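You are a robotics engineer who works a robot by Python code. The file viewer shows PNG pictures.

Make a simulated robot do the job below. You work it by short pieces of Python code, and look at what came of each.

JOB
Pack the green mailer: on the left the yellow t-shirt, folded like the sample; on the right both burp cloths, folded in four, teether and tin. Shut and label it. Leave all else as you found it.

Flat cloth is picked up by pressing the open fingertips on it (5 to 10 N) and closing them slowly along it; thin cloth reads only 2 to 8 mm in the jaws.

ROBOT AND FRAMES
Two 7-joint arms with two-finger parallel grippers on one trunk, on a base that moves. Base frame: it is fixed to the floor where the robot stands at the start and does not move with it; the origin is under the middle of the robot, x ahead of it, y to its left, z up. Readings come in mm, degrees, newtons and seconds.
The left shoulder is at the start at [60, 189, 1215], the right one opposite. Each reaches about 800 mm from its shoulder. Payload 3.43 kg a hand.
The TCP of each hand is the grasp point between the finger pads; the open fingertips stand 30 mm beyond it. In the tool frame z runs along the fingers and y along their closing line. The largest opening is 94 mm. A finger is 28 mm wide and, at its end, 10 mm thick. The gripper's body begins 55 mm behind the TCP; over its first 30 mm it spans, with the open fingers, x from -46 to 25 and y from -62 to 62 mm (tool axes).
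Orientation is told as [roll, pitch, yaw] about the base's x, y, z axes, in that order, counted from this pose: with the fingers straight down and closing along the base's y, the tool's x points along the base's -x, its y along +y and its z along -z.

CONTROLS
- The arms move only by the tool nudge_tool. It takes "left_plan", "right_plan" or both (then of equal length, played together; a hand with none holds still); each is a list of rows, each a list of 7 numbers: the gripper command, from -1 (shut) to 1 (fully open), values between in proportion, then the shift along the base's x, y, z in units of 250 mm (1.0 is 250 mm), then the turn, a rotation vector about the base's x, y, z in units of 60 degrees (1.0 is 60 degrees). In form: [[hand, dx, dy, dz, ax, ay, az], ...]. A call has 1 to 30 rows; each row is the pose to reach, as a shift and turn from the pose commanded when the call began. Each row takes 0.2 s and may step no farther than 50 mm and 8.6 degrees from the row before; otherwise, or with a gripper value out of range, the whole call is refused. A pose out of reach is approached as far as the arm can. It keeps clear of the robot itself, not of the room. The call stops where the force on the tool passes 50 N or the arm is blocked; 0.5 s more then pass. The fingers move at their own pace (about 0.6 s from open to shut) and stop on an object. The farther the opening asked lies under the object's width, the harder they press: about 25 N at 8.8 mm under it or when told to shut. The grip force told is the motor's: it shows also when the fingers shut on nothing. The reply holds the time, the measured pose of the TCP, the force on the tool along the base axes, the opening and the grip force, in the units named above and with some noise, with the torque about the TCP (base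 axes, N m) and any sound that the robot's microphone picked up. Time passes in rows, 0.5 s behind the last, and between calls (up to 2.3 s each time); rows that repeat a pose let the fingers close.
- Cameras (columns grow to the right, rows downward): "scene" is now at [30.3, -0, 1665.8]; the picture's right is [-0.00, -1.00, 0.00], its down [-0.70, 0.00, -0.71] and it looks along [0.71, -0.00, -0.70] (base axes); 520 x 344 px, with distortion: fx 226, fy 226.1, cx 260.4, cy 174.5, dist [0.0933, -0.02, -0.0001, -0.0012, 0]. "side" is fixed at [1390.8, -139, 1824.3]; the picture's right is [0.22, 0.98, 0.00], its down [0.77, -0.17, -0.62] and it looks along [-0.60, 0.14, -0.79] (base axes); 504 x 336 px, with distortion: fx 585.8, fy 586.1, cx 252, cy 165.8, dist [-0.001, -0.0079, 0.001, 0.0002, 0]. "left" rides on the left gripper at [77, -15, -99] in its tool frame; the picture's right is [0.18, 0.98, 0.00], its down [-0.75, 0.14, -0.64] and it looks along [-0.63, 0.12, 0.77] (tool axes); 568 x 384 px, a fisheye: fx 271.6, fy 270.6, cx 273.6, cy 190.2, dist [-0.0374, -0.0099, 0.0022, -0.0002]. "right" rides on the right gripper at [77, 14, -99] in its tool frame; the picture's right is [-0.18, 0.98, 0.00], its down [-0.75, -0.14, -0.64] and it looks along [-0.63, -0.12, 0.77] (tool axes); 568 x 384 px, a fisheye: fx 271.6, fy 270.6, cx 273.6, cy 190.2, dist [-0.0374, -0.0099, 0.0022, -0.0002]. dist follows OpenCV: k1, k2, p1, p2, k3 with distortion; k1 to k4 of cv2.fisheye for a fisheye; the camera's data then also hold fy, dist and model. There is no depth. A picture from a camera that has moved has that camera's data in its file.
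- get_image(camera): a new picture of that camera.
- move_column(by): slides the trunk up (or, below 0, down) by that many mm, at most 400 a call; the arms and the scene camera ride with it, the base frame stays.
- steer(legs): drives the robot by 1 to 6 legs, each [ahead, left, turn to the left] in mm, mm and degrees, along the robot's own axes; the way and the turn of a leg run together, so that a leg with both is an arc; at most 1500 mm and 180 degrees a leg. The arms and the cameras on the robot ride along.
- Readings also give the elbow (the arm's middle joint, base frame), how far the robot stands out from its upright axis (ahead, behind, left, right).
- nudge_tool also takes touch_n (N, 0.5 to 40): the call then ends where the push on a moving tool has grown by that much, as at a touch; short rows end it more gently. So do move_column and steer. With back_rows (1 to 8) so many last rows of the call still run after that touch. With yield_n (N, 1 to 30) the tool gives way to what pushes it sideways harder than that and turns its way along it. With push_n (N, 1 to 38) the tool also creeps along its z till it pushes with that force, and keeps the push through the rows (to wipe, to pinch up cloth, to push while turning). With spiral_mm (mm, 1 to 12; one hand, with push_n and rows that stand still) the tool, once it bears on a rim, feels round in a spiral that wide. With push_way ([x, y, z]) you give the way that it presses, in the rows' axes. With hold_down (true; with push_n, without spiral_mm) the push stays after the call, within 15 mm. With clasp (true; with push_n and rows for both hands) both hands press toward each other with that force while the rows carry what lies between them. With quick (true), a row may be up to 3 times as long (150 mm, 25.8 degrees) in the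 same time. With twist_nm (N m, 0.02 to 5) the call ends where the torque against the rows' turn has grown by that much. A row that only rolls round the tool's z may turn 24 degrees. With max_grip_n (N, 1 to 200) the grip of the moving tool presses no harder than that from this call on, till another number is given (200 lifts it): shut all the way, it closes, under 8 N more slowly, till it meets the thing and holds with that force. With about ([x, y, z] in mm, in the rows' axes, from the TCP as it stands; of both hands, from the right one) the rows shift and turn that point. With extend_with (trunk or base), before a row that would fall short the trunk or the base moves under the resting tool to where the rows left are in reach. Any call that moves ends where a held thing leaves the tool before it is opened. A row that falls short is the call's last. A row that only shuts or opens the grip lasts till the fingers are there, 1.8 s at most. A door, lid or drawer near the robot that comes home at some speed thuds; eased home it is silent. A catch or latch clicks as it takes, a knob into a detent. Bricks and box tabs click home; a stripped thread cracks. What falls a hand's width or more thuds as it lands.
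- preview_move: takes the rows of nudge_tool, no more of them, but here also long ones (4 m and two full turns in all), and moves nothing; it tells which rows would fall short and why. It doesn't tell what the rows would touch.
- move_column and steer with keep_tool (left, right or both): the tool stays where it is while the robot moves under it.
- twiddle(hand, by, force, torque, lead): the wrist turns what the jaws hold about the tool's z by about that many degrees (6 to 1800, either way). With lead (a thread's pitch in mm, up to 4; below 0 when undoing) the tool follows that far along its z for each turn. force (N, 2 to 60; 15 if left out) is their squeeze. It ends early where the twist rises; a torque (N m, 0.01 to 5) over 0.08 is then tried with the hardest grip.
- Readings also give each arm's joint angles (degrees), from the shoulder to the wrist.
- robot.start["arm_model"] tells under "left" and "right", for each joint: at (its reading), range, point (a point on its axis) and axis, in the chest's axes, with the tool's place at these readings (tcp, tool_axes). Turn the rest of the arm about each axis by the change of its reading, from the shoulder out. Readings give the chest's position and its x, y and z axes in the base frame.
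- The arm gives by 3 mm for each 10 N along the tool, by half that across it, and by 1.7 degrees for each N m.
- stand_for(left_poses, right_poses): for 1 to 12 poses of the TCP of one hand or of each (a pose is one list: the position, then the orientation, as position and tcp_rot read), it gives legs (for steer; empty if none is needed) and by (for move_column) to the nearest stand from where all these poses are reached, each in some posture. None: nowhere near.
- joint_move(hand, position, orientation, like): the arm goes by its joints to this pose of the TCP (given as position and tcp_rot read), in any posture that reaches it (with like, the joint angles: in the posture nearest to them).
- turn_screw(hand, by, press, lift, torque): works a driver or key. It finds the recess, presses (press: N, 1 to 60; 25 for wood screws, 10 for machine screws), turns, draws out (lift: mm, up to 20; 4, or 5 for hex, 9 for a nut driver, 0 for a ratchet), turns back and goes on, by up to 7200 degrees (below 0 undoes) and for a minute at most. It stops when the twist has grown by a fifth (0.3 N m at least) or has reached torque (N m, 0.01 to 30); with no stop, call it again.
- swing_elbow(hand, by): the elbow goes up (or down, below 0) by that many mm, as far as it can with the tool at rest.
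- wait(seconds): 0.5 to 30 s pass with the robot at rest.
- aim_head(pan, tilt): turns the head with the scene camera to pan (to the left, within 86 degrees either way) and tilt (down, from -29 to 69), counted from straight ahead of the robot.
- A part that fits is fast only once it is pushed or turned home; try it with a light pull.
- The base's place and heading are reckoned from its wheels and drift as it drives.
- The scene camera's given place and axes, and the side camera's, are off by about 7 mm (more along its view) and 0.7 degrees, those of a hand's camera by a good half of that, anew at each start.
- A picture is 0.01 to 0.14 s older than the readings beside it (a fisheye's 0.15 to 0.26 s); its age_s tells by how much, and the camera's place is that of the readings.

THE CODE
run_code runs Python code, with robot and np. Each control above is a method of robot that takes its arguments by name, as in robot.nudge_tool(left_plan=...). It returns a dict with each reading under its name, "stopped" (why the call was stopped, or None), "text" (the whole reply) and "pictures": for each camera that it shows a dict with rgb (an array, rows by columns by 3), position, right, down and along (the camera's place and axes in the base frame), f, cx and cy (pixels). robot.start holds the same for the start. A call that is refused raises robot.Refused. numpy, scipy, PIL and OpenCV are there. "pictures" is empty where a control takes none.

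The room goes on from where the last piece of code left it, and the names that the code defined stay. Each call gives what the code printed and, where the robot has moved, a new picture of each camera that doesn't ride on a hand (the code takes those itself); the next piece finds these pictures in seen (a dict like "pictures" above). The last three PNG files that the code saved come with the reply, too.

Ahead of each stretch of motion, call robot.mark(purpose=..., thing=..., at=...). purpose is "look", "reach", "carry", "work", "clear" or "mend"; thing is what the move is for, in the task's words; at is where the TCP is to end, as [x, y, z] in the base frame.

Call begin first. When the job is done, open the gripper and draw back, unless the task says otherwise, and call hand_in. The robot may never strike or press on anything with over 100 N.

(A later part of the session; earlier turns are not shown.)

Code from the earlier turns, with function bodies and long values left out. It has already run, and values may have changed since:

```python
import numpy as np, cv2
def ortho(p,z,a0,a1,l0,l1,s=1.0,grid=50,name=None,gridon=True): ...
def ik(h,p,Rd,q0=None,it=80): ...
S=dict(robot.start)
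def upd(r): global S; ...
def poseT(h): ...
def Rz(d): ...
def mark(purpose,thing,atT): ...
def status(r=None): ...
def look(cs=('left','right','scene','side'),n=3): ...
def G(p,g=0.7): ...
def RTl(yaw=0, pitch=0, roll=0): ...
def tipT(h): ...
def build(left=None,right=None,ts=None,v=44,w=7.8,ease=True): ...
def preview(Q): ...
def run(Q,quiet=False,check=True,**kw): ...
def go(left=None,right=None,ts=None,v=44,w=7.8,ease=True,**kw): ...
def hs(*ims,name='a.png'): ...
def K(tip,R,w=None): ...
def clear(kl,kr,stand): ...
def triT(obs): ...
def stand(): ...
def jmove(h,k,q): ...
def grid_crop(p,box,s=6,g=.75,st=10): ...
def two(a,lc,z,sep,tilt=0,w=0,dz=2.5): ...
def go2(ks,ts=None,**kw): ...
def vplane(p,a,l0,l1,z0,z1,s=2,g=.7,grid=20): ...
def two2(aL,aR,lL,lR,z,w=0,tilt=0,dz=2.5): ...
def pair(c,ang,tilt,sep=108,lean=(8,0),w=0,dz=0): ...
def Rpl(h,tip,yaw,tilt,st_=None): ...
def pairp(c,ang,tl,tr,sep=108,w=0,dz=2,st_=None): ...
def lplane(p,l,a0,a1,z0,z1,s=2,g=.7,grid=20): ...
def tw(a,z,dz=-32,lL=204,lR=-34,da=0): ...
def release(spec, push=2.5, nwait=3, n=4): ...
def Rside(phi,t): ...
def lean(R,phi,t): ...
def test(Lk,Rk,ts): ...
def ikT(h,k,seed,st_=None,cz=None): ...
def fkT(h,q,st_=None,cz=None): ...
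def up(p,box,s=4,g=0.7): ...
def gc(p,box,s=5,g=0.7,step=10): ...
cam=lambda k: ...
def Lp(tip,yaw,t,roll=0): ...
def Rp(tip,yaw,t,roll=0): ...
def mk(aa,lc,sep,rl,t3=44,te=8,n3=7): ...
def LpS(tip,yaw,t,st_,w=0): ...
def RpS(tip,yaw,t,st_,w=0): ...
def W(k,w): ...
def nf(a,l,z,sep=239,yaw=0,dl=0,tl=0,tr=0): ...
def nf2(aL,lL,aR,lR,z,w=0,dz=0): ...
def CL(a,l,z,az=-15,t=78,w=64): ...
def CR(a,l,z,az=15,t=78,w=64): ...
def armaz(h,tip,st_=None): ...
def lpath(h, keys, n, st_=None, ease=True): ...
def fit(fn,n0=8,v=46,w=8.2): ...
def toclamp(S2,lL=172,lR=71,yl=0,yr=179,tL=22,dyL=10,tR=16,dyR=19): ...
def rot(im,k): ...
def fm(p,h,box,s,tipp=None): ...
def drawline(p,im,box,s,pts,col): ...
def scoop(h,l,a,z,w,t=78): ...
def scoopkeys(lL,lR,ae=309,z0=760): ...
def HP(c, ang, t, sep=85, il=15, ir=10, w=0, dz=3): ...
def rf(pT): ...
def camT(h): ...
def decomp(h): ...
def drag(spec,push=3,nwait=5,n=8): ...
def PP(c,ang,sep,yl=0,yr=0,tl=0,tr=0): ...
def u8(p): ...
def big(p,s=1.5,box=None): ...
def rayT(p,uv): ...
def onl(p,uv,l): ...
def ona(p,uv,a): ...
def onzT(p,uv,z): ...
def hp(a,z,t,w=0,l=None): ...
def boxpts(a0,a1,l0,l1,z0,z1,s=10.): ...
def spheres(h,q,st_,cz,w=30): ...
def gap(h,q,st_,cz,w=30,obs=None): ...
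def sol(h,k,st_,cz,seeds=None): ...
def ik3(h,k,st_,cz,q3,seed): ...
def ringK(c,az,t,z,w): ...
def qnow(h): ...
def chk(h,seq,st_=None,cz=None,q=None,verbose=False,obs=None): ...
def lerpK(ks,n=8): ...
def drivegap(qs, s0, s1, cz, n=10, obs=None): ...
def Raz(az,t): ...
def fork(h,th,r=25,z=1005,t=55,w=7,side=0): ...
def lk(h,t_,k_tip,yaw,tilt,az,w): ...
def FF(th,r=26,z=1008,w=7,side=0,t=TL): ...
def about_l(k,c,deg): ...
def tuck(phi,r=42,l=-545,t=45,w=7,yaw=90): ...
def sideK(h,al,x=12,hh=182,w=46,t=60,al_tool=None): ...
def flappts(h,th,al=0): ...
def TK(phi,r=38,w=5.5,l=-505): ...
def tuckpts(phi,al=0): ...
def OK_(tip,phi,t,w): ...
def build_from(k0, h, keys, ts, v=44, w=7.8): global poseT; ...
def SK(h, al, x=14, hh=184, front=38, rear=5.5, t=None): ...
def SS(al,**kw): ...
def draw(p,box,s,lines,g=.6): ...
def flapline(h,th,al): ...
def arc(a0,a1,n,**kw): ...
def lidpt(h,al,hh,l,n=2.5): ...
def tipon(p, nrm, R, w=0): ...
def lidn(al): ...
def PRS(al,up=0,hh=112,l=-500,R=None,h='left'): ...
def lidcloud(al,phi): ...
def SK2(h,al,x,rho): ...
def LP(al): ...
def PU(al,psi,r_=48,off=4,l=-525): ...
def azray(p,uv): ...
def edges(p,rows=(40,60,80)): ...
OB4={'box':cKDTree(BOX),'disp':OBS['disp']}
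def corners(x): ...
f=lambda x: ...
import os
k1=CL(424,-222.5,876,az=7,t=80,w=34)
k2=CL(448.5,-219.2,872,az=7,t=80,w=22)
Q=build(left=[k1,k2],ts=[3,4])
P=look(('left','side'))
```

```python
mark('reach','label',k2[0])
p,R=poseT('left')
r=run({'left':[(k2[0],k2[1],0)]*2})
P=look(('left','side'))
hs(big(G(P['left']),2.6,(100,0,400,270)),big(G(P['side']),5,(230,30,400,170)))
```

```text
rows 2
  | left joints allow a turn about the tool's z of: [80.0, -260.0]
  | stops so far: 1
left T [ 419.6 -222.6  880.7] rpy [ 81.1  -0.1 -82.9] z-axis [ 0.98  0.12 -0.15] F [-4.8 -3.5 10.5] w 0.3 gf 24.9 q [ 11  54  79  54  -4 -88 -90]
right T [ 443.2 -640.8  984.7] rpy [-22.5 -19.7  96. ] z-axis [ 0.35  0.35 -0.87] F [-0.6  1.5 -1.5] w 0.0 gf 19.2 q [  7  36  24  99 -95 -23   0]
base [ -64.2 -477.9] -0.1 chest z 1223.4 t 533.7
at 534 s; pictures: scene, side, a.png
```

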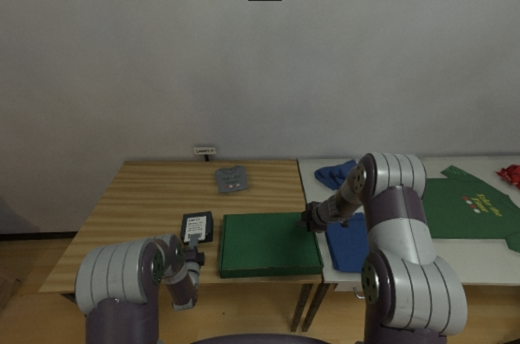

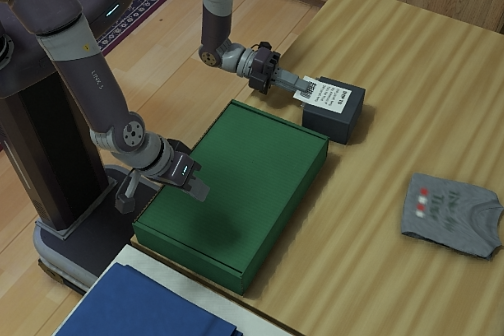

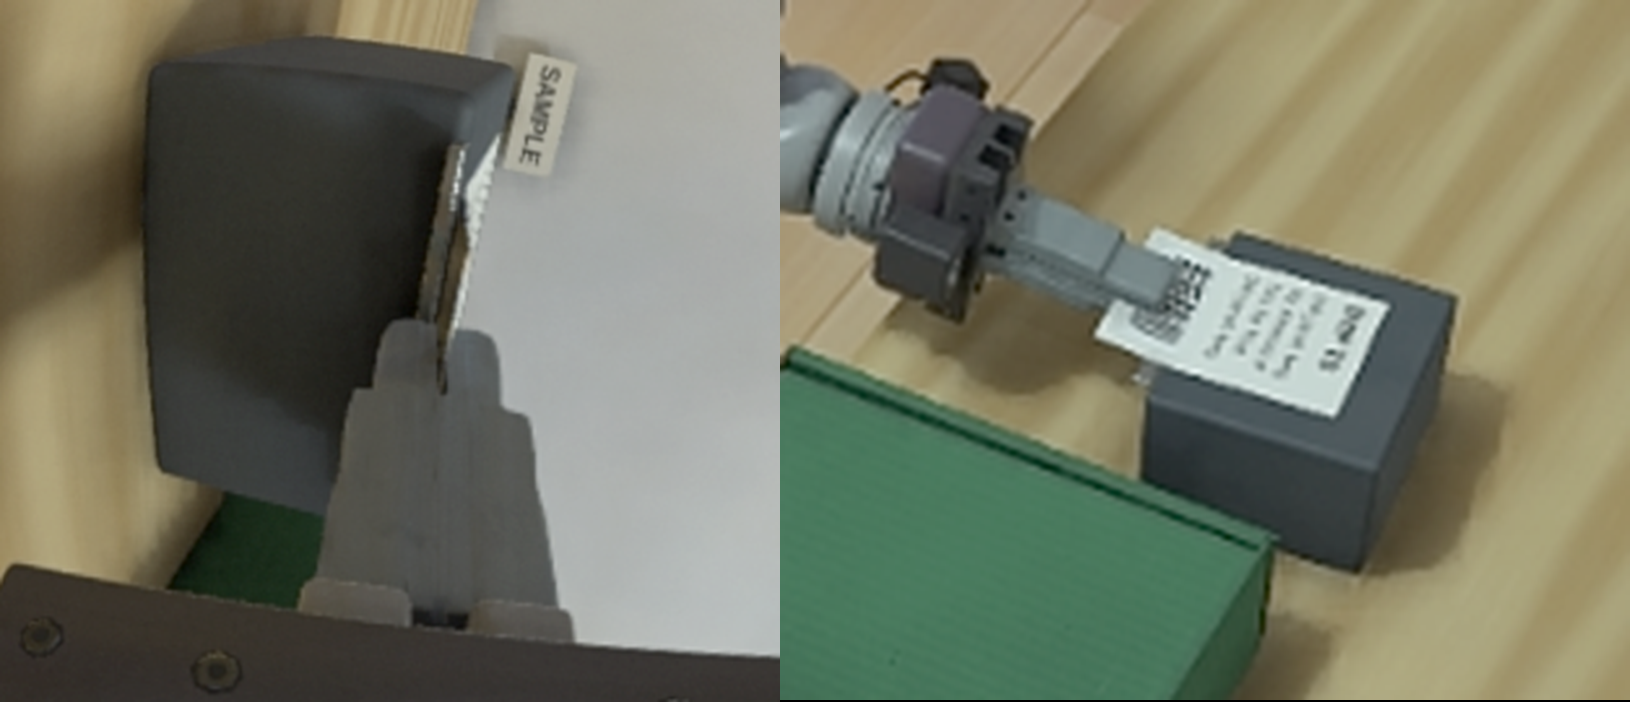

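```python
k3=CL(449,-219.2,890,az=7,t=82,w=0); k4=CL(449,-219.2,915,az=7,t=84,w=0)
Q=build(left=[k3,k4],ts=[4,4])
print(preview(Q))
mark('work','label',k4[0])
r=run(Q,touch_n=18)
P=look(('left','side'))
hs(big(G(P['left']),2.6,(100,0,400,270)),big(G(P['side']),5,(230,30,400,170)))
```

```text
every row is in reach
rows 8
  | left joints allow a turn about the tool's z of: [80.0, -260.0]
  | stops so far: 1
left T [ 419.8 -223.1  914.4] rpy [ 82.8   0.1 -82.9] z-axis [ 0.98  0.12 -0.13] F [-2.2 -3.9 -0.5] w 0.3 gf 25.2 q [ 11  45  81  60  -3 -89 -90]
right T [ 444.1 -640.5  984.7] rpy [-22.5 -19.7  96. ] z-axis [ 0.35  0.35 -0.87] F [-0.7  1.7 -1.1] w 0.0 gf 19.6 q [  7  36  24  99 -95 -23   0]
base [ -64.2 -477.9] -0.1 chest z 1223.2 t 536.0
at 536 s; pictures: scene, side, a.png
```

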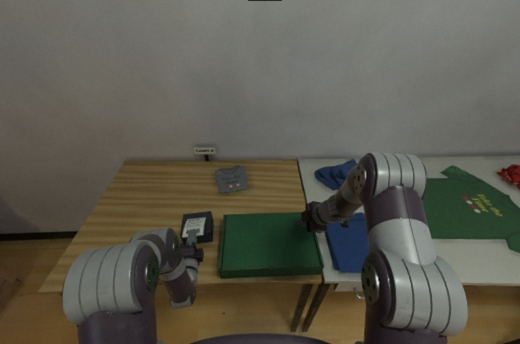

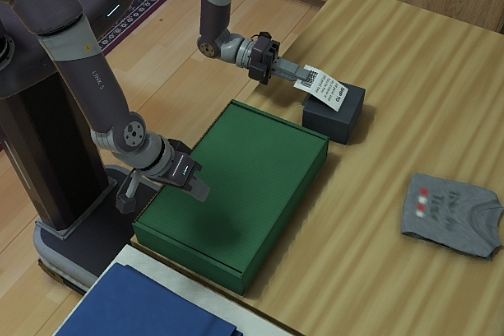

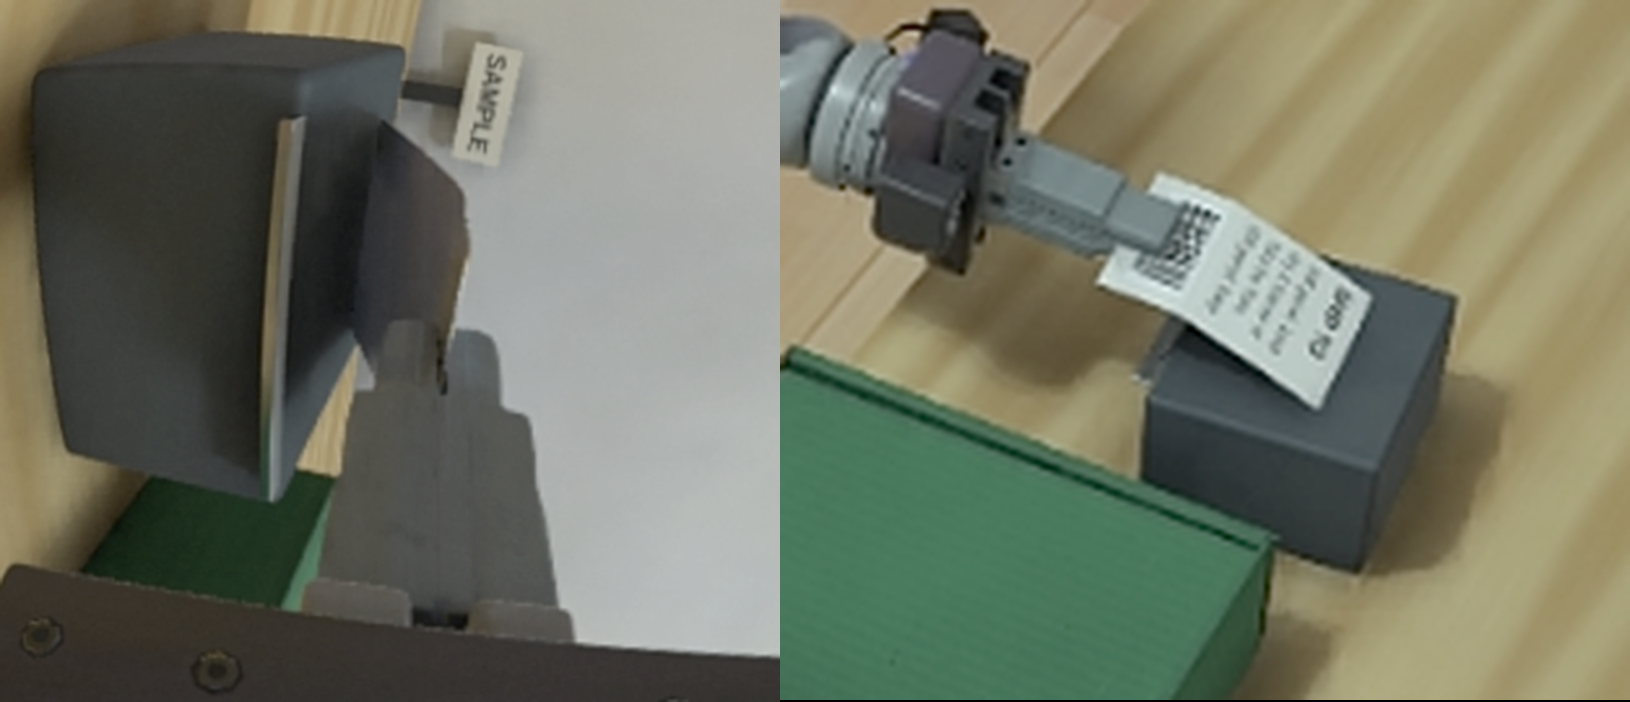

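```python
kA=CL(440,-235,968,az=6,t=80,w=0); kB=CL(425,-400,972,az=3,t=75,w=0); kC=CL(425,-515,960,az=2.4,t=70,w=0); kD=CL(410,-515,887,az=2.4,t=70,w=0)
Q=build(left=[kA,kB,kC,kD],ts=[3,5,5,4])
print(len(Q['left']),preview(Q)); print(chk('left',Q['left'],obs=OB4,verbose=True))
hs(big(G(P['side']),9,(270,50,380,140)),big(G(P['left'],0.5),4.5,(200,20,340,190)))
```

```text
17 every row is in reach
[ 418. -225.  929.] [ 10  41  82  63  -3 -88 -90] 0 {'box': (39, 'body'), 'disp': (37, 'finger')}
[ 414. -231.  957.] [  9  32  83  71  -3 -87 -90] 0 {'box': (51, 'body'), 'disp': (64, 'finger')}
[ 411. -238.  973.] [  8  26  84  76  -2 -85 -90] 0 {'box': (60, 'body'), 'disp': (81, 'finger')}
[ 407. -256.  976.] [  4  24  84  78   2 -85 -90] 0 {'box': (56, 'body'), 'disp': (85, 'finger')}
[ 403. -289.  977.] [ -4  23  84  80   9 -84 -89] 0 {'box': (54, 'body'), 'disp': (90, 'tip')}
[ 400. -328.  979.] [-14  22  83  80  18 -82 -88] 0 {'box': (57, 'body'), 'disp': (105, 'tip')}
[ 397. -369.  980.] [-24  22  82  80  27 -79 -88] 0 {'box': (59, 'body'), 'disp': (126, 'tip')}
[ 396. -402.  980.] [-31  22  80  79  34 -76 -89] 0 {'box': (61, 'body'), 'disp': (149, 'tip')}
[ 396. -431.  979.] [-36  24  77  78  39 -73 -91] 0 {'box': (62, 'body'), 'disp': (171, 'tip')}
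[ 396. -461.  978.] [-41  25  74  76  45 -69 -93] 0 {'box': (62, 'body'), 'disp': (195, 'tip')}
[ 397. -489.  976.] [-45  28  72  73  50 -66 -96] 0 {'box': (62, 'body'), 'disp': (216, 'cam')}
[ 397. -509.  974.] [-47  30  69  72  53 -64 -98] 0 {'box': (61, 'body'), 'disp': (227, 'cam')}
[ 397. -516.  970.] [-48  31  68  70  54 -64 -99] 0 {'box': (58, 'body'), 'disp': (231, 'cam')}
[ 394. -516.  957.] [-48  34  69  68  54 -64 -98] 0 {'box': (45, 'body'), 'disp': (226, 'cam')}
[ 389. -516.  932.] [-49  39  69  65  54 -65 -96] 0 {'box': (22, 'body'), 'disp': (220, 'cam')}
[ 384. -516.  908.] [-50  44  69  61  54 -66 -95] 0 {'box': (4, 'body'), 'disp': (216, 'cam')}
[ 382. -516.  897.] [-50  47  68  59  54 -67 -95] 0 {'box': (0, 'finger'), 'disp': (216, 'cam')}
(array([-50,  47,  68,  59,  54, -67, -95]), 0, 10, {'box': (0, 'finger'), 'disp': (37, 'finger')})
at 536 s; pictures: scene, side, a.png
```

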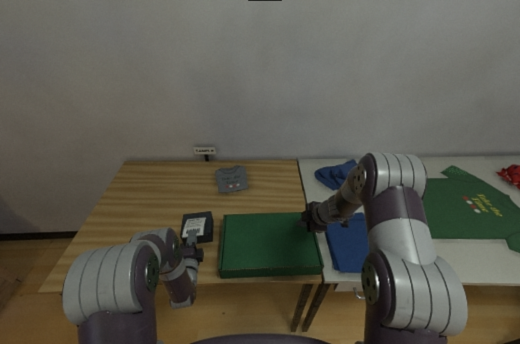

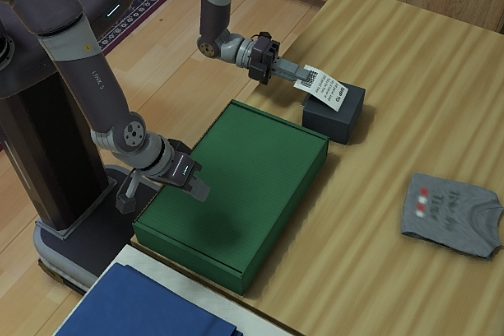

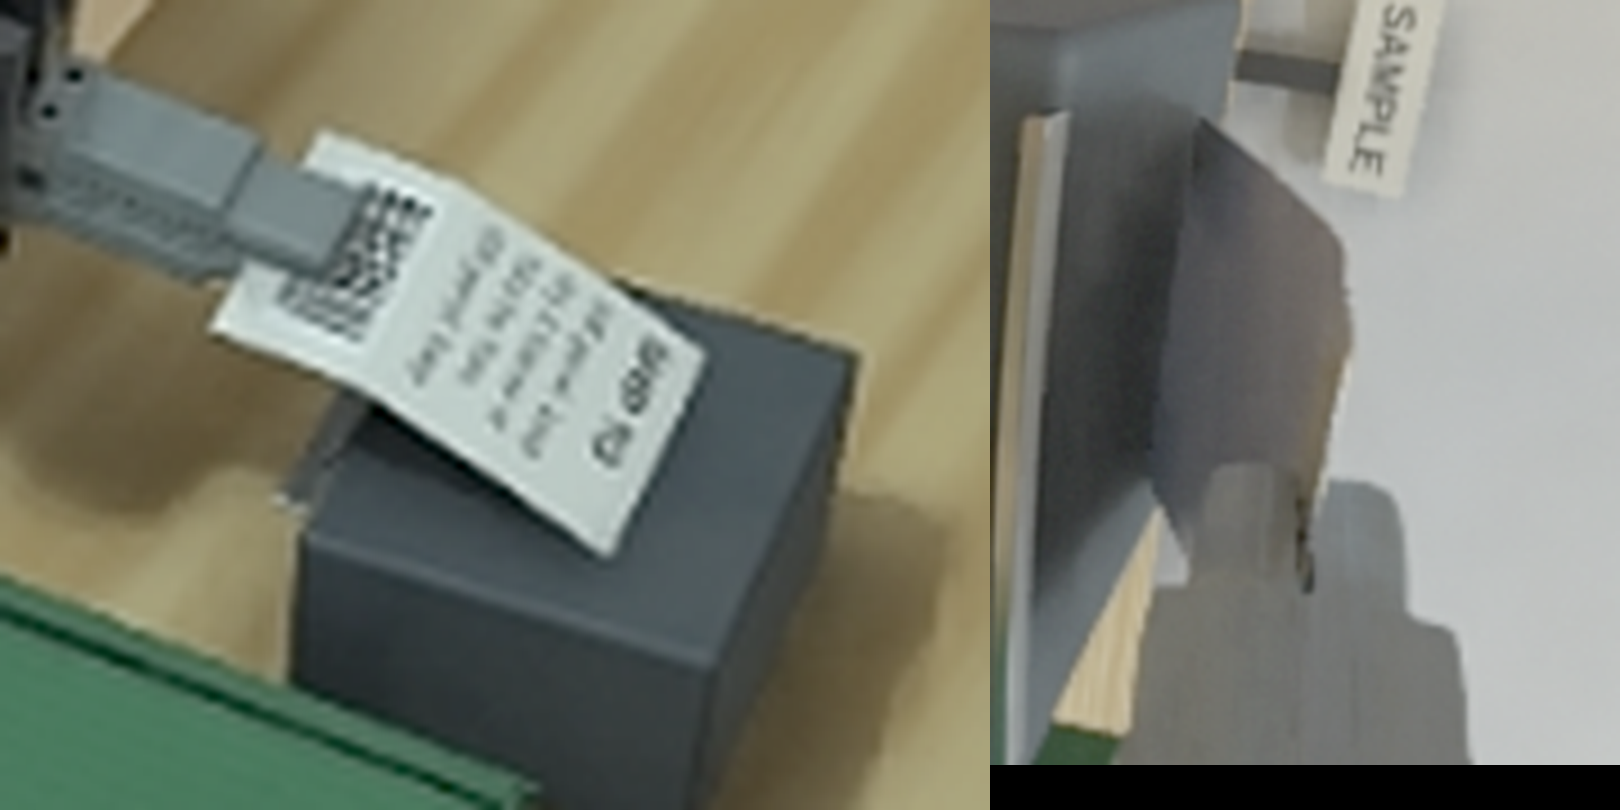

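```python
kr=(*poseT('right'),0)
kA=CL(443,-232,968,az=6,t=82,w=0); kB=CL(432,-400,975,az=3,t=80,w=0); kC=CL(428,-514,968,az=2.4,t=78,w=0)
print([clear(k,kr,stand()) for k in (kB,kC,kD)])
Q=build(left=[kA,kB,kC],ts=[4,6,6])
print(len(Q['left']),preview(Q)); print(chk('left',Q['left'],obs=OB4))
if min(clear(k,kr,stand())[2] for k in Q['left'][-6:])>=105:
    mark('carry','label',kC[0])
    r=run(Q)
    P=look()
    hs(big(G(P['left'],0.6),2.2,(80,0,400,290)),big(G(P['side']),4,(110,70,280,230)),big(G(P['right'],0.6),1.6,(150,0,480,380)))
```

```text
[(0, 0, 287, (np.int64(1), np.int64(2))), (0, 0, 197, (np.int64(4), np.int64(4))), (0, 0, 221, (np.int64(1), np.int64(2)))]
16 every row is in reach
(array([-49,  35,  71,  65,  53, -72, -97]), 0, 9, {'box': (38, 'body'), 'disp': (31, 'finger')})
rows 16
  | left joints allow a turn about the tool's z of: [80.0, -270.0]
  | stops so far: 1
left T [ 397.7 -514.9  974. ] rpy [ 78.2   0.3 -87.7] z-axis [ 0.98  0.04 -0.2 ] F [-2.1 -3.6 -0.1] w 0.3 gf 25.5 q [-49  35  70  67  53 -74 -97]
right T [ 444.  -641.6  984.9] rpy [-22.5 -19.7  96. ] z-axis [ 0.35  0.35 -0.87] F [-0.5  1.6 -1.3] w 0.0 gf 19.7 q [  7  36  24  99 -95 -23   0]
base [ -64.2 -477.9] -0.1 chest z 1223.1 t 540.1
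at 540 s; pictures: scene, side, a.png
```

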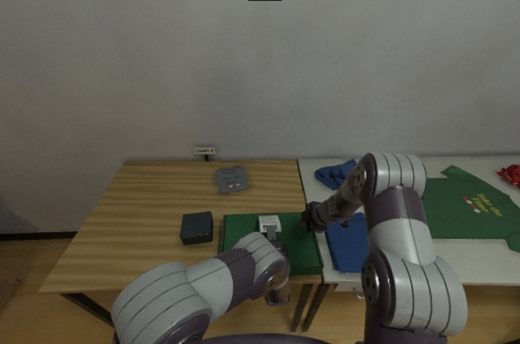

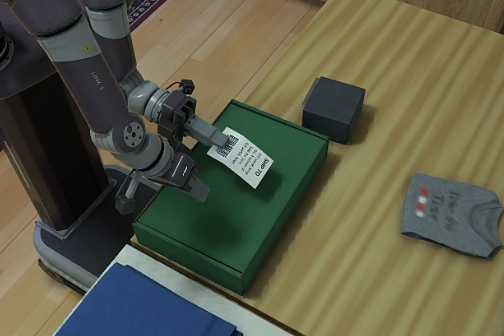

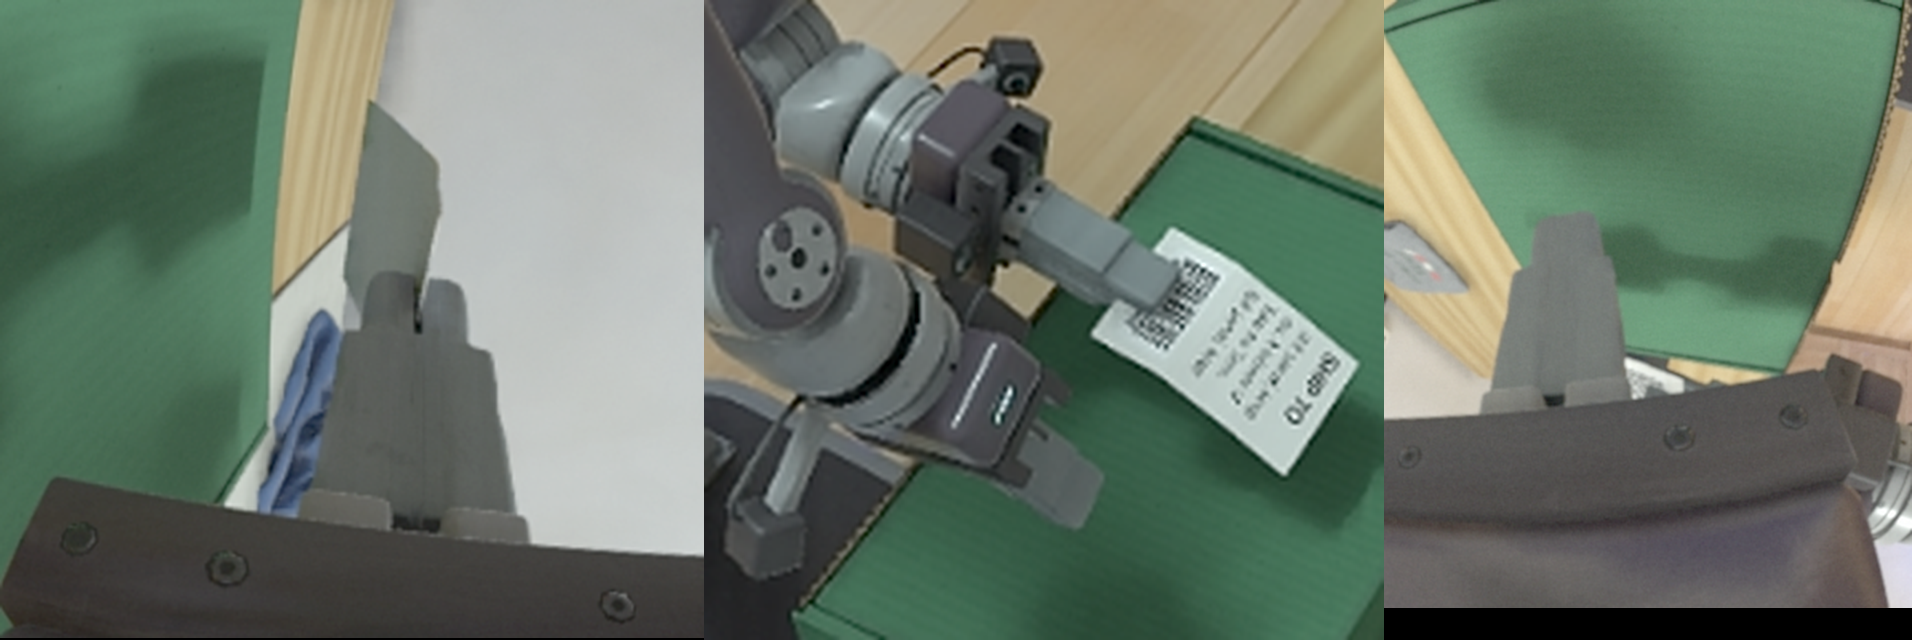

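```python
cl={'fl':(248.6,45),'fr':(236.8,125.9),'hl':(279,75),'nl':(280.5,94)}
cs={'fl':(273.5,160.5),'fr':(255.25,189),'nl':(226.75,127),'nr':(206.5,153.5),'hl':(245.75,137.75),'hr':(225,165)}
for k in cl:
    try: print(k,triT([(P['left'],np.array(cl[k])-.5),(P['side'],np.array(cs[k])-.5)]))
    except Exception as e: print(e)
print(tipT('left'))
hs(ortho(G(P['side']),872,280,620,-740,-280,s=2),ortho(G(P['scene']),872,280,620,-740,-280,s=2))
```

```text
fl (array([ 515.7, -474.1,  922.6]), array([2.7, 2.7]))
fr (array([ 520.7, -552. ,  922.5]), array([2.2, 2.2]))
hl (array([ 455.8, -480.1,  960.4]), array([1.8, 1.8]))
nl (array([ 413.3, -479.6,  968. ]), array([2.8, 2.8]))
[ 427.049334   -513.70888244  967.86520254]
at 540 s; pictures: a.png
```

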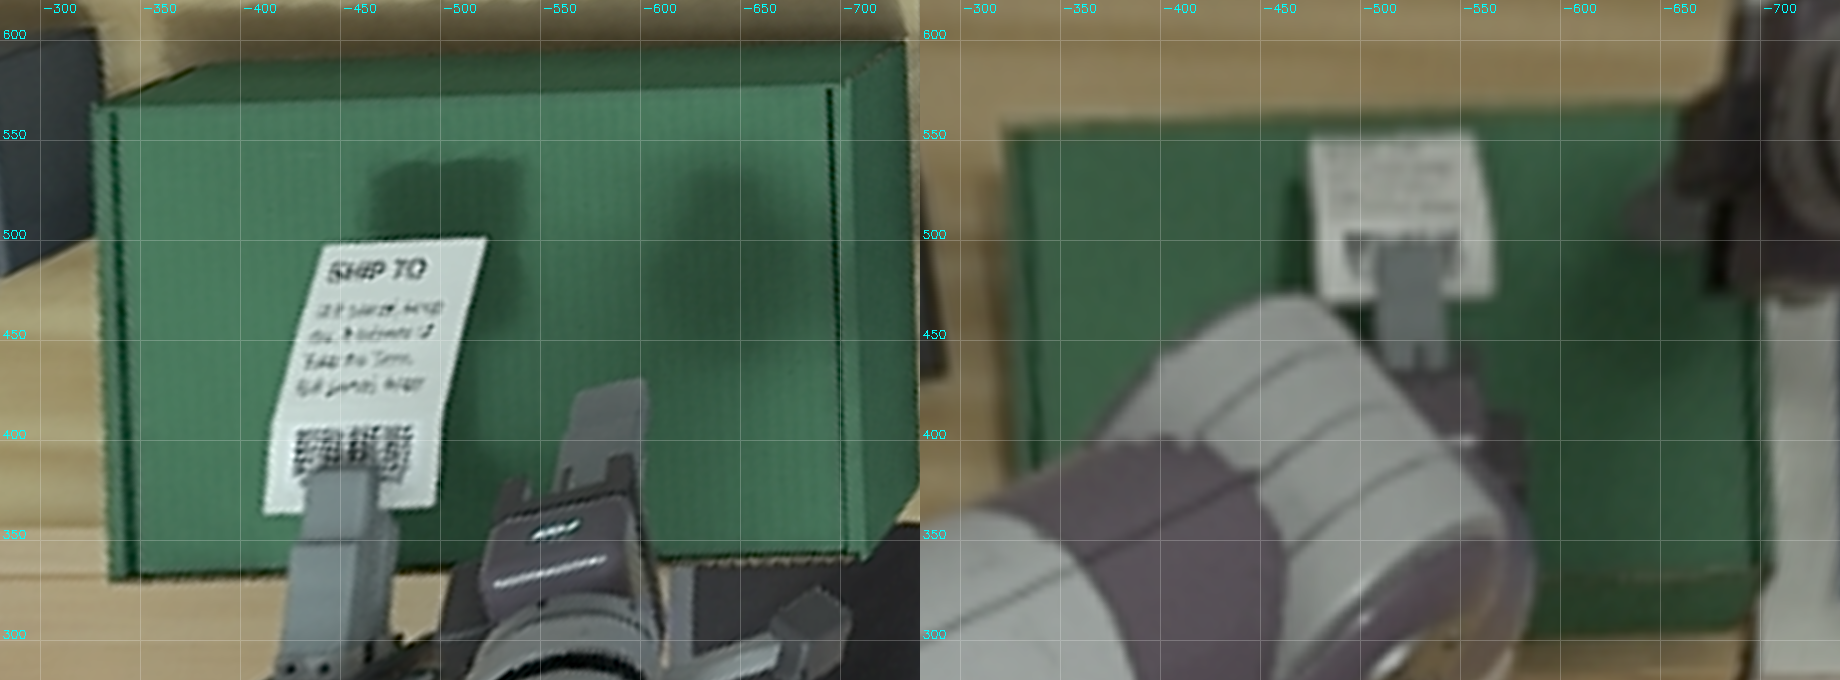

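```python
kE=CL(420,-514,921,az=2.4,t=78,w=0); kF=CL(414,-514,900,az=2.4,t=75,w=0); kG=CL(412,-514,887,az=2.4,t=72,w=0)
for t in (0,8,15,22,30):
    Rr=lean(RTl(92.4),92.4,t)
    ks=[K((488,-535,925),Rr,0),K((488,-512,872),Rr,0),K((450,-514,872),Rr,0),K((450,-488,872),Rr,0),K((450,-540,872),Rr,0)]
    Q=build(right=ks,ts=[5,3,2,2,2])
    print(t,len(Q['right']),preview(Q)[:150],chk('right',Q['right'],obs=OB4),[clear(kG,k,stand())[2] for k in ks[:2]])
```

```text
0 15 right hand would fall short: row 4, 5, 6, 7, 8, 9, 10, 11, 12, 13, 14, 15 (row 4: joint 5 at its end (1 is at the shoulder); short by 11.0 mm and 3.0  (array([ -13,   71,  -12,   96, -162,  -23,   84]), 48, 36, {'box': (-4, 'tip'), 'disp': (194, 'tip')}) [155, 131]
8 14 right hand would fall short: row 5, 6, 7, 8 (row 5: joint 3, 5 at its end (1 is at the shoulder); short by 11.0 mm and 3.0 degrees; another posture of (array([ -12,   72,  -12,   92, -162,  -28,   83]), 15, 31, {'box': (-4, 'tip'), 'disp': (195, 'tip')}) [167, 145]
15 14 every row is in reach (array([  -8,   67,   -1,   86, -149,  -30,   69]), 0, 25, {'box': (-5, 'tip'), 'disp': (196, 'tip')}) [176, 155]
22 14 every row is in reach (array([  -5,   67,    2,   84, -138,  -34,   56]), 0, 21, {'box': (-6, 'tip'), 'disp': (197, 'tip')}) [184, 164]
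30 14 every row is in reach (array([  -1,   68,    4,   81, -129,  -40,   45]), 0, 18, {'box': (-6, 'tip'), 'disp': (198, 'tip')}) [191, 171]
at 540 s; pictures: scene, side
```

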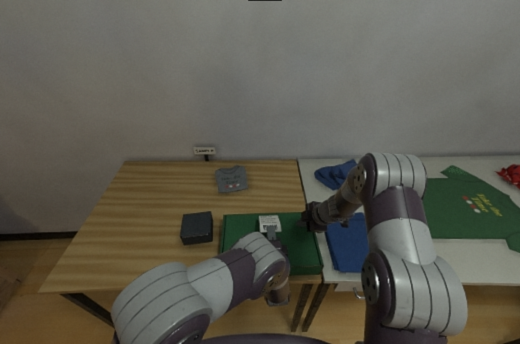

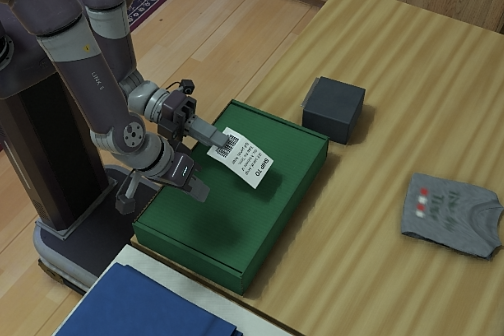

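```python
Rp=lean(RTl(92.4),92.4,15)
R1=lean(RTl(92),65,24)
rk=[K((464,-590,955),R1,0),K((471,-530,930),Rp,0),K((472,-505,900),Rp,0)]
Q=build(left=[kE,kF,kG],right=rk,ts=[4,4,4])
print(len(Q['left']),preview(Q)); print(chk('left',Q['left'],obs=OB4),chk('right',Q['right'],obs=OB4))
cl_=[clear(a,b,stand())[2] for a,b in zip(Q['left'],Q['right'])]; print(cl_)
# finer hand-to-hand check with the sphere model
def hand_gap(Ql,Qr):
    st_=stand(); cz=S['chest position'][2]; M=Rz(-st_[2]); ql=qnow('left'); qr=qnow('right'); out=[]
    for a,b in zip(Ql,Qr):
        ql,_=ik('left',M@(np.array(a[0])-[st_[0],st_[1],cz]),M@a[1],ql); qr,_=ik('right',M@(np.array(b[0])-[st_[0],st_[1],cz]),M@b[1],qr)
        Ca,ra,na=spheres('left',ql,st_,cz,a[2]); Cb,rb,nb=spheres('right',qr,st_,cz,b[2])
        D=np.linalg.norm(Ca[:,None]-Cb[None],axis=2)-np.array(ra)[:,None]-np.array(rb)[None]; i,j=np.unravel_index(D.argmin(),D.shape); out.append((int(D.min()),na[i],nb[j]))
    return out
print(hand_gap(Q['left'],Q['right']))
print(hand_gap([kG],[K((472,-504,872),Rp,0)]))
```

```text
12 every row is in reach
(array([-50,  49,  68,  58,  54, -69, -94]), 0, 4, {'box': (-2, 'body'), 'disp': (213, 'cam')}) (array([ -12,   67,   -2,   80, -155,  -36,   79]), 0, 13, {'box': (23, 'tip'), 'disp': (215, 'tip')})
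[200, 205, 212, 217, 213, 202, 189, 180, 175, 169, 164, 162]
[(56, 'body', 'body'), (56, 'body', 'body'), (60, 'body', 'body'), (66, 'body', 'body'), (63, 'tip', 'tip'), (56, 'tip', 'tip'), (52, 'tip', 'tip'), (51, 'tip', 'tip'), (49, 'tip', 'tip'), (47, 'tip', 'tip'), (46, 'tip', 'finger'), (45, 'tip', 'finger')]
[(33, 'tip', 'finger')]
at 540 s; pictures: scene, side
```

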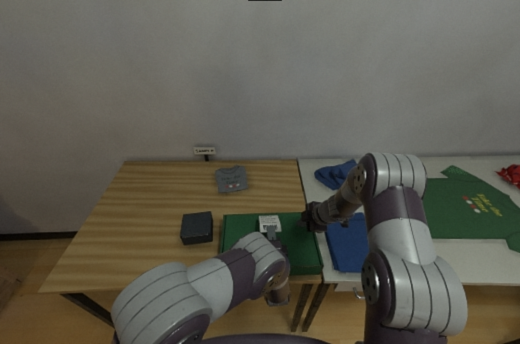

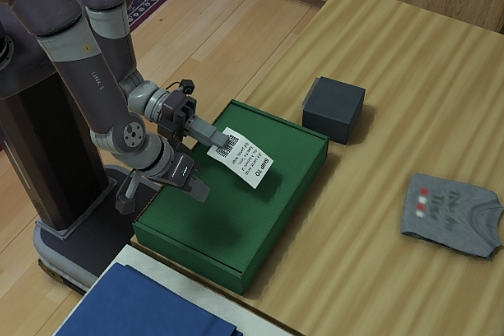

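```python
kE=CL(417,-514,921,az=2.4,t=77,w=0); kF=CL(411.5,-514,900,az=2.4,t=74,w=0); kG=CL(409.5,-514,887,az=2.4,t=72,w=0)
rk=[K((463,-590,955),R1,0),K((469,-530,930),Rp,0),K((470,-504,897),Rp,0)]
Q=build(left=[kE,kF,kG],right=rk,ts=[4,4,4])
mark('carry','label',kG[0])
r=run(Q)
P=look()
hs(big(G(P['left'],0.6),2.2,(80,0,400,290)),big(G(P['side']),4,(130,80,300,240)),big(G(P['right'],0.6),2.2,(130,0,430,290)))
```

```text
rows 12
  | left joints allow a turn about the tool's z of: [80.0, -270.0]
  | right joints allow a turn about the tool's z of: [90.0, -250.0]
  | stops so far: 1
left T [ 381.2 -514.9  896.8] rpy [ 71.8  -0.4 -87.4] z-axis [ 0.95  0.04 -0.31] F [-1.9 -3.3  0.1] w 0.3 gf 25.0 q [-51  48  68  60  55 -69 -93]
right T [ 470.  -512.   925.8] rpy [  0.2 -15.3  92.4] z-axis [-0.01  0.26 -0.96] F [-0.5  0.2 -0.1] w 0.0 gf 20.1 q [ -12   65   -1   80 -153  -35   78]
base [ -64.2 -477.9] -0.1 chest z 1223.1 t 542.9
at 543 s; pictures: scene, side
```

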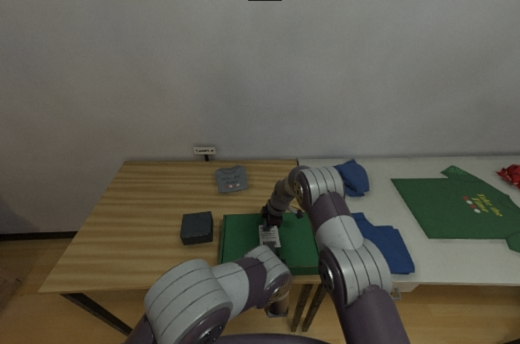

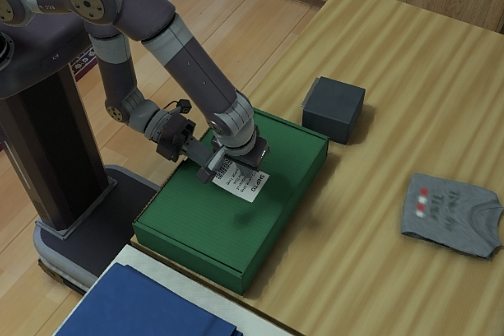

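```python
hs(big(G(P['left'],0.6),2.0,(80,0,400,290)),big(G(P['side']),3.6,(130,80,300,240)),big(G(P['right'],0.6),2.0,(130,0,430,290)))
hs(ortho(G(P['right'],0.6),872,360,560,-600,-430,s=3.5,grid=20),ortho(G(P['side']),872,360,560,-600,-430,s=3.5,grid=20),ortho(G(P['left'],0.6),872,360,560,-600,-430,s=3.5,grid=20),name='b.png')
```

```text
at 543 s; pictures: a.png, b.png
```

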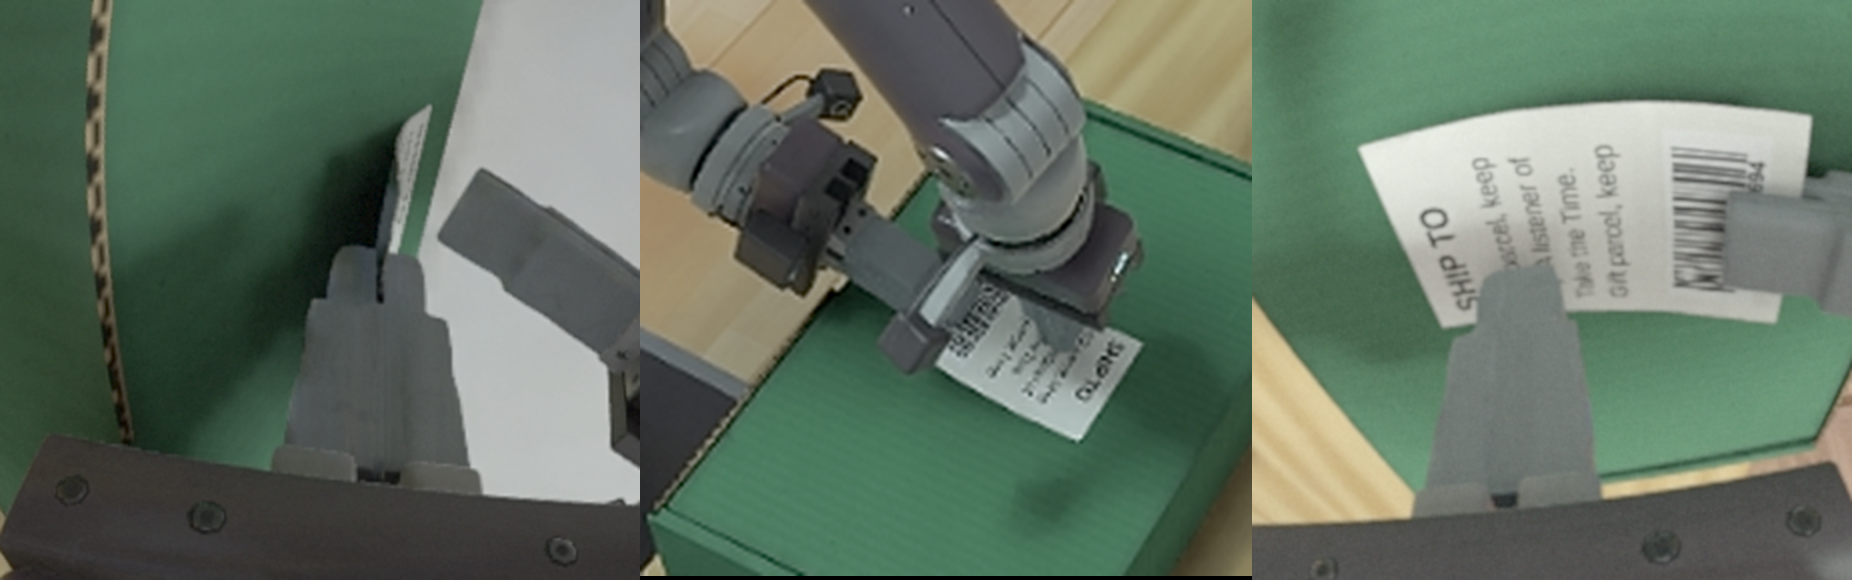

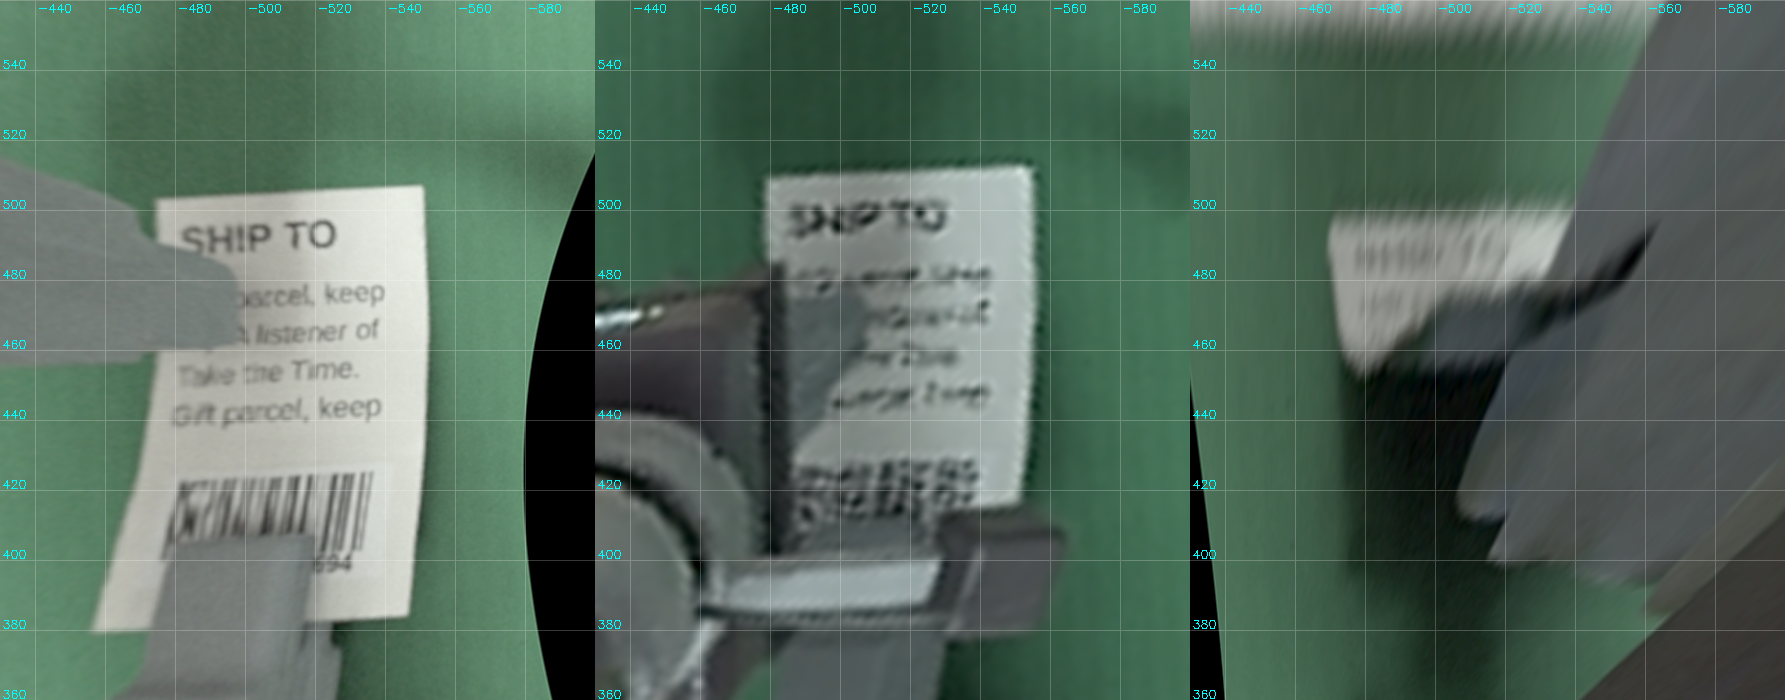

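```python
kp=K((472,-504.5,867),Rp,0)
mark('work','label',kp[0])
r=go(right=[K((471.5,-504.5,880),Rp,0),kp],ts=[3,6],touch_n=5,ease=False)
print(tipT('right'))
P=look(('left','right'))
hs(big(G(P['left'],0.6),2.5,(80,0,400,290)),big(G(P['right'],0.6),2.5,(130,0,430,290)))
```

```text
rows 9
STOPPED: stopped in row 7 (right hand): the force on the tool changed by as much as was asked; the commanded pose now lies on the row's line, as far along as the tool got
  | right joints allow a turn about the tool's z of: [90.0, -250.0]
  | stops so far: 1
  | stopped in row 7 (right hand): the force on the tool changed by as much as was asked; the commanded pose now lies on the row's line, as far along as the tool got
left T [ 381.2 -514.9  896.7] rpy [ 71.7  -0.3 -87.4] z-axis [ 0.95  0.04 -0.31] F [-1.8 -3.5 -0.1] w 0.3 gf 24.9 q [-51  48  68  60  55 -69 -93]
right T [ 472.3 -511.8  906.7] rpy [  0.3 -14.8  92.3] z-axis [-0.02  0.26 -0.97] F [-0.1  1.1  0.6] w 0.0 gf 19.9 q [ -12   68   -1   78 -154  -35   78]
base [ -64.2 -477.9] -0.1 chest z 1223.1 t 545.0
[ 471.82666681 -504.17663214  877.69569593]
at 545 s; pictures: scene, side, a.png
```

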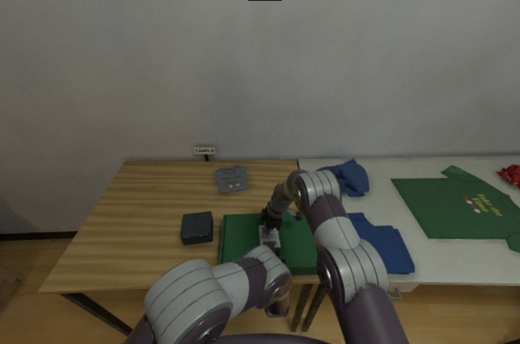

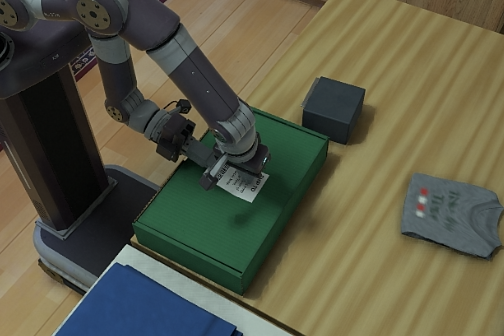

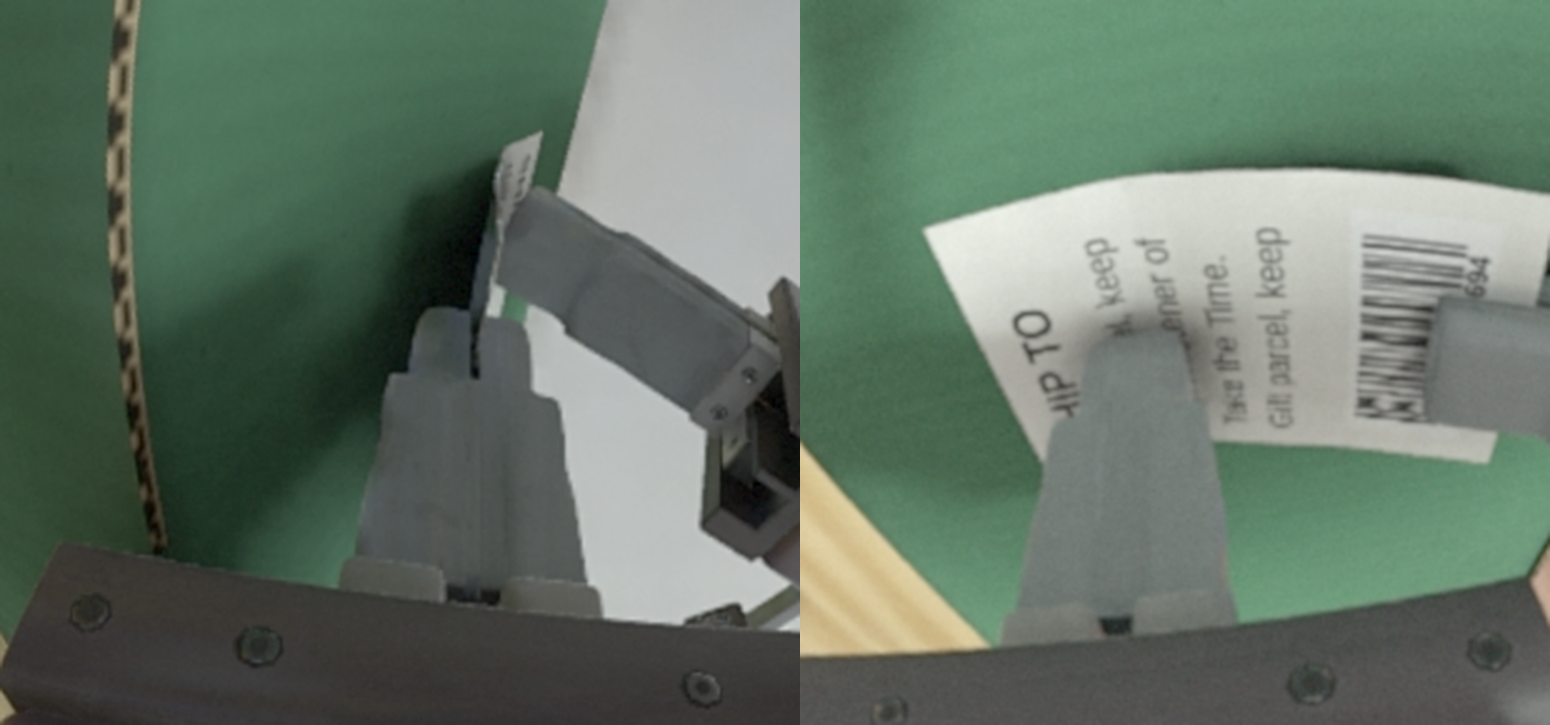

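```python
p,R=poseT('right')
mark('work','label',p)
r=upd(robot.nudge_tool(right_plan=[[-1,0,0,0,0,0,0]]*4,push_n=6,push_way=[0,0,-1])); status(r)
print(tipT('right'))
P=look(('left','right'))
hs(big(G(P['left'],0.6),2.5,(80,0,400,290)),big(G(P['right'],0.6),2.5,(130,0,470,290)))
```

```text
| right joints allow a turn about the tool's z of: [90.0, -250.0]
  | stops so far: 1
left T [ 381.2 -514.9  896.7] rpy [ 71.8  -0.3 -87.4] z-axis [ 0.95  0.04 -0.31] F [-1.  -3.8 -0.5] w 0.3 gf 25.5 q [-51  48  68  60  55 -69 -93]
right T [ 472.3 -511.8  906.5] rpy [  0.3 -14.8  92.3] z-axis [-0.02  0.26 -0.97] F [-2.   1.7  7.1] w 0.0 gf 19.2 q [ -12   69   -1   78 -154  -35   78]
base [ -64.2 -477.9] -0.1 chest z 1223.2 t 546.0
[ 471.82666681 -504.17663214  877.49569593]
at 546 s; pictures: scene, side, a.png
```

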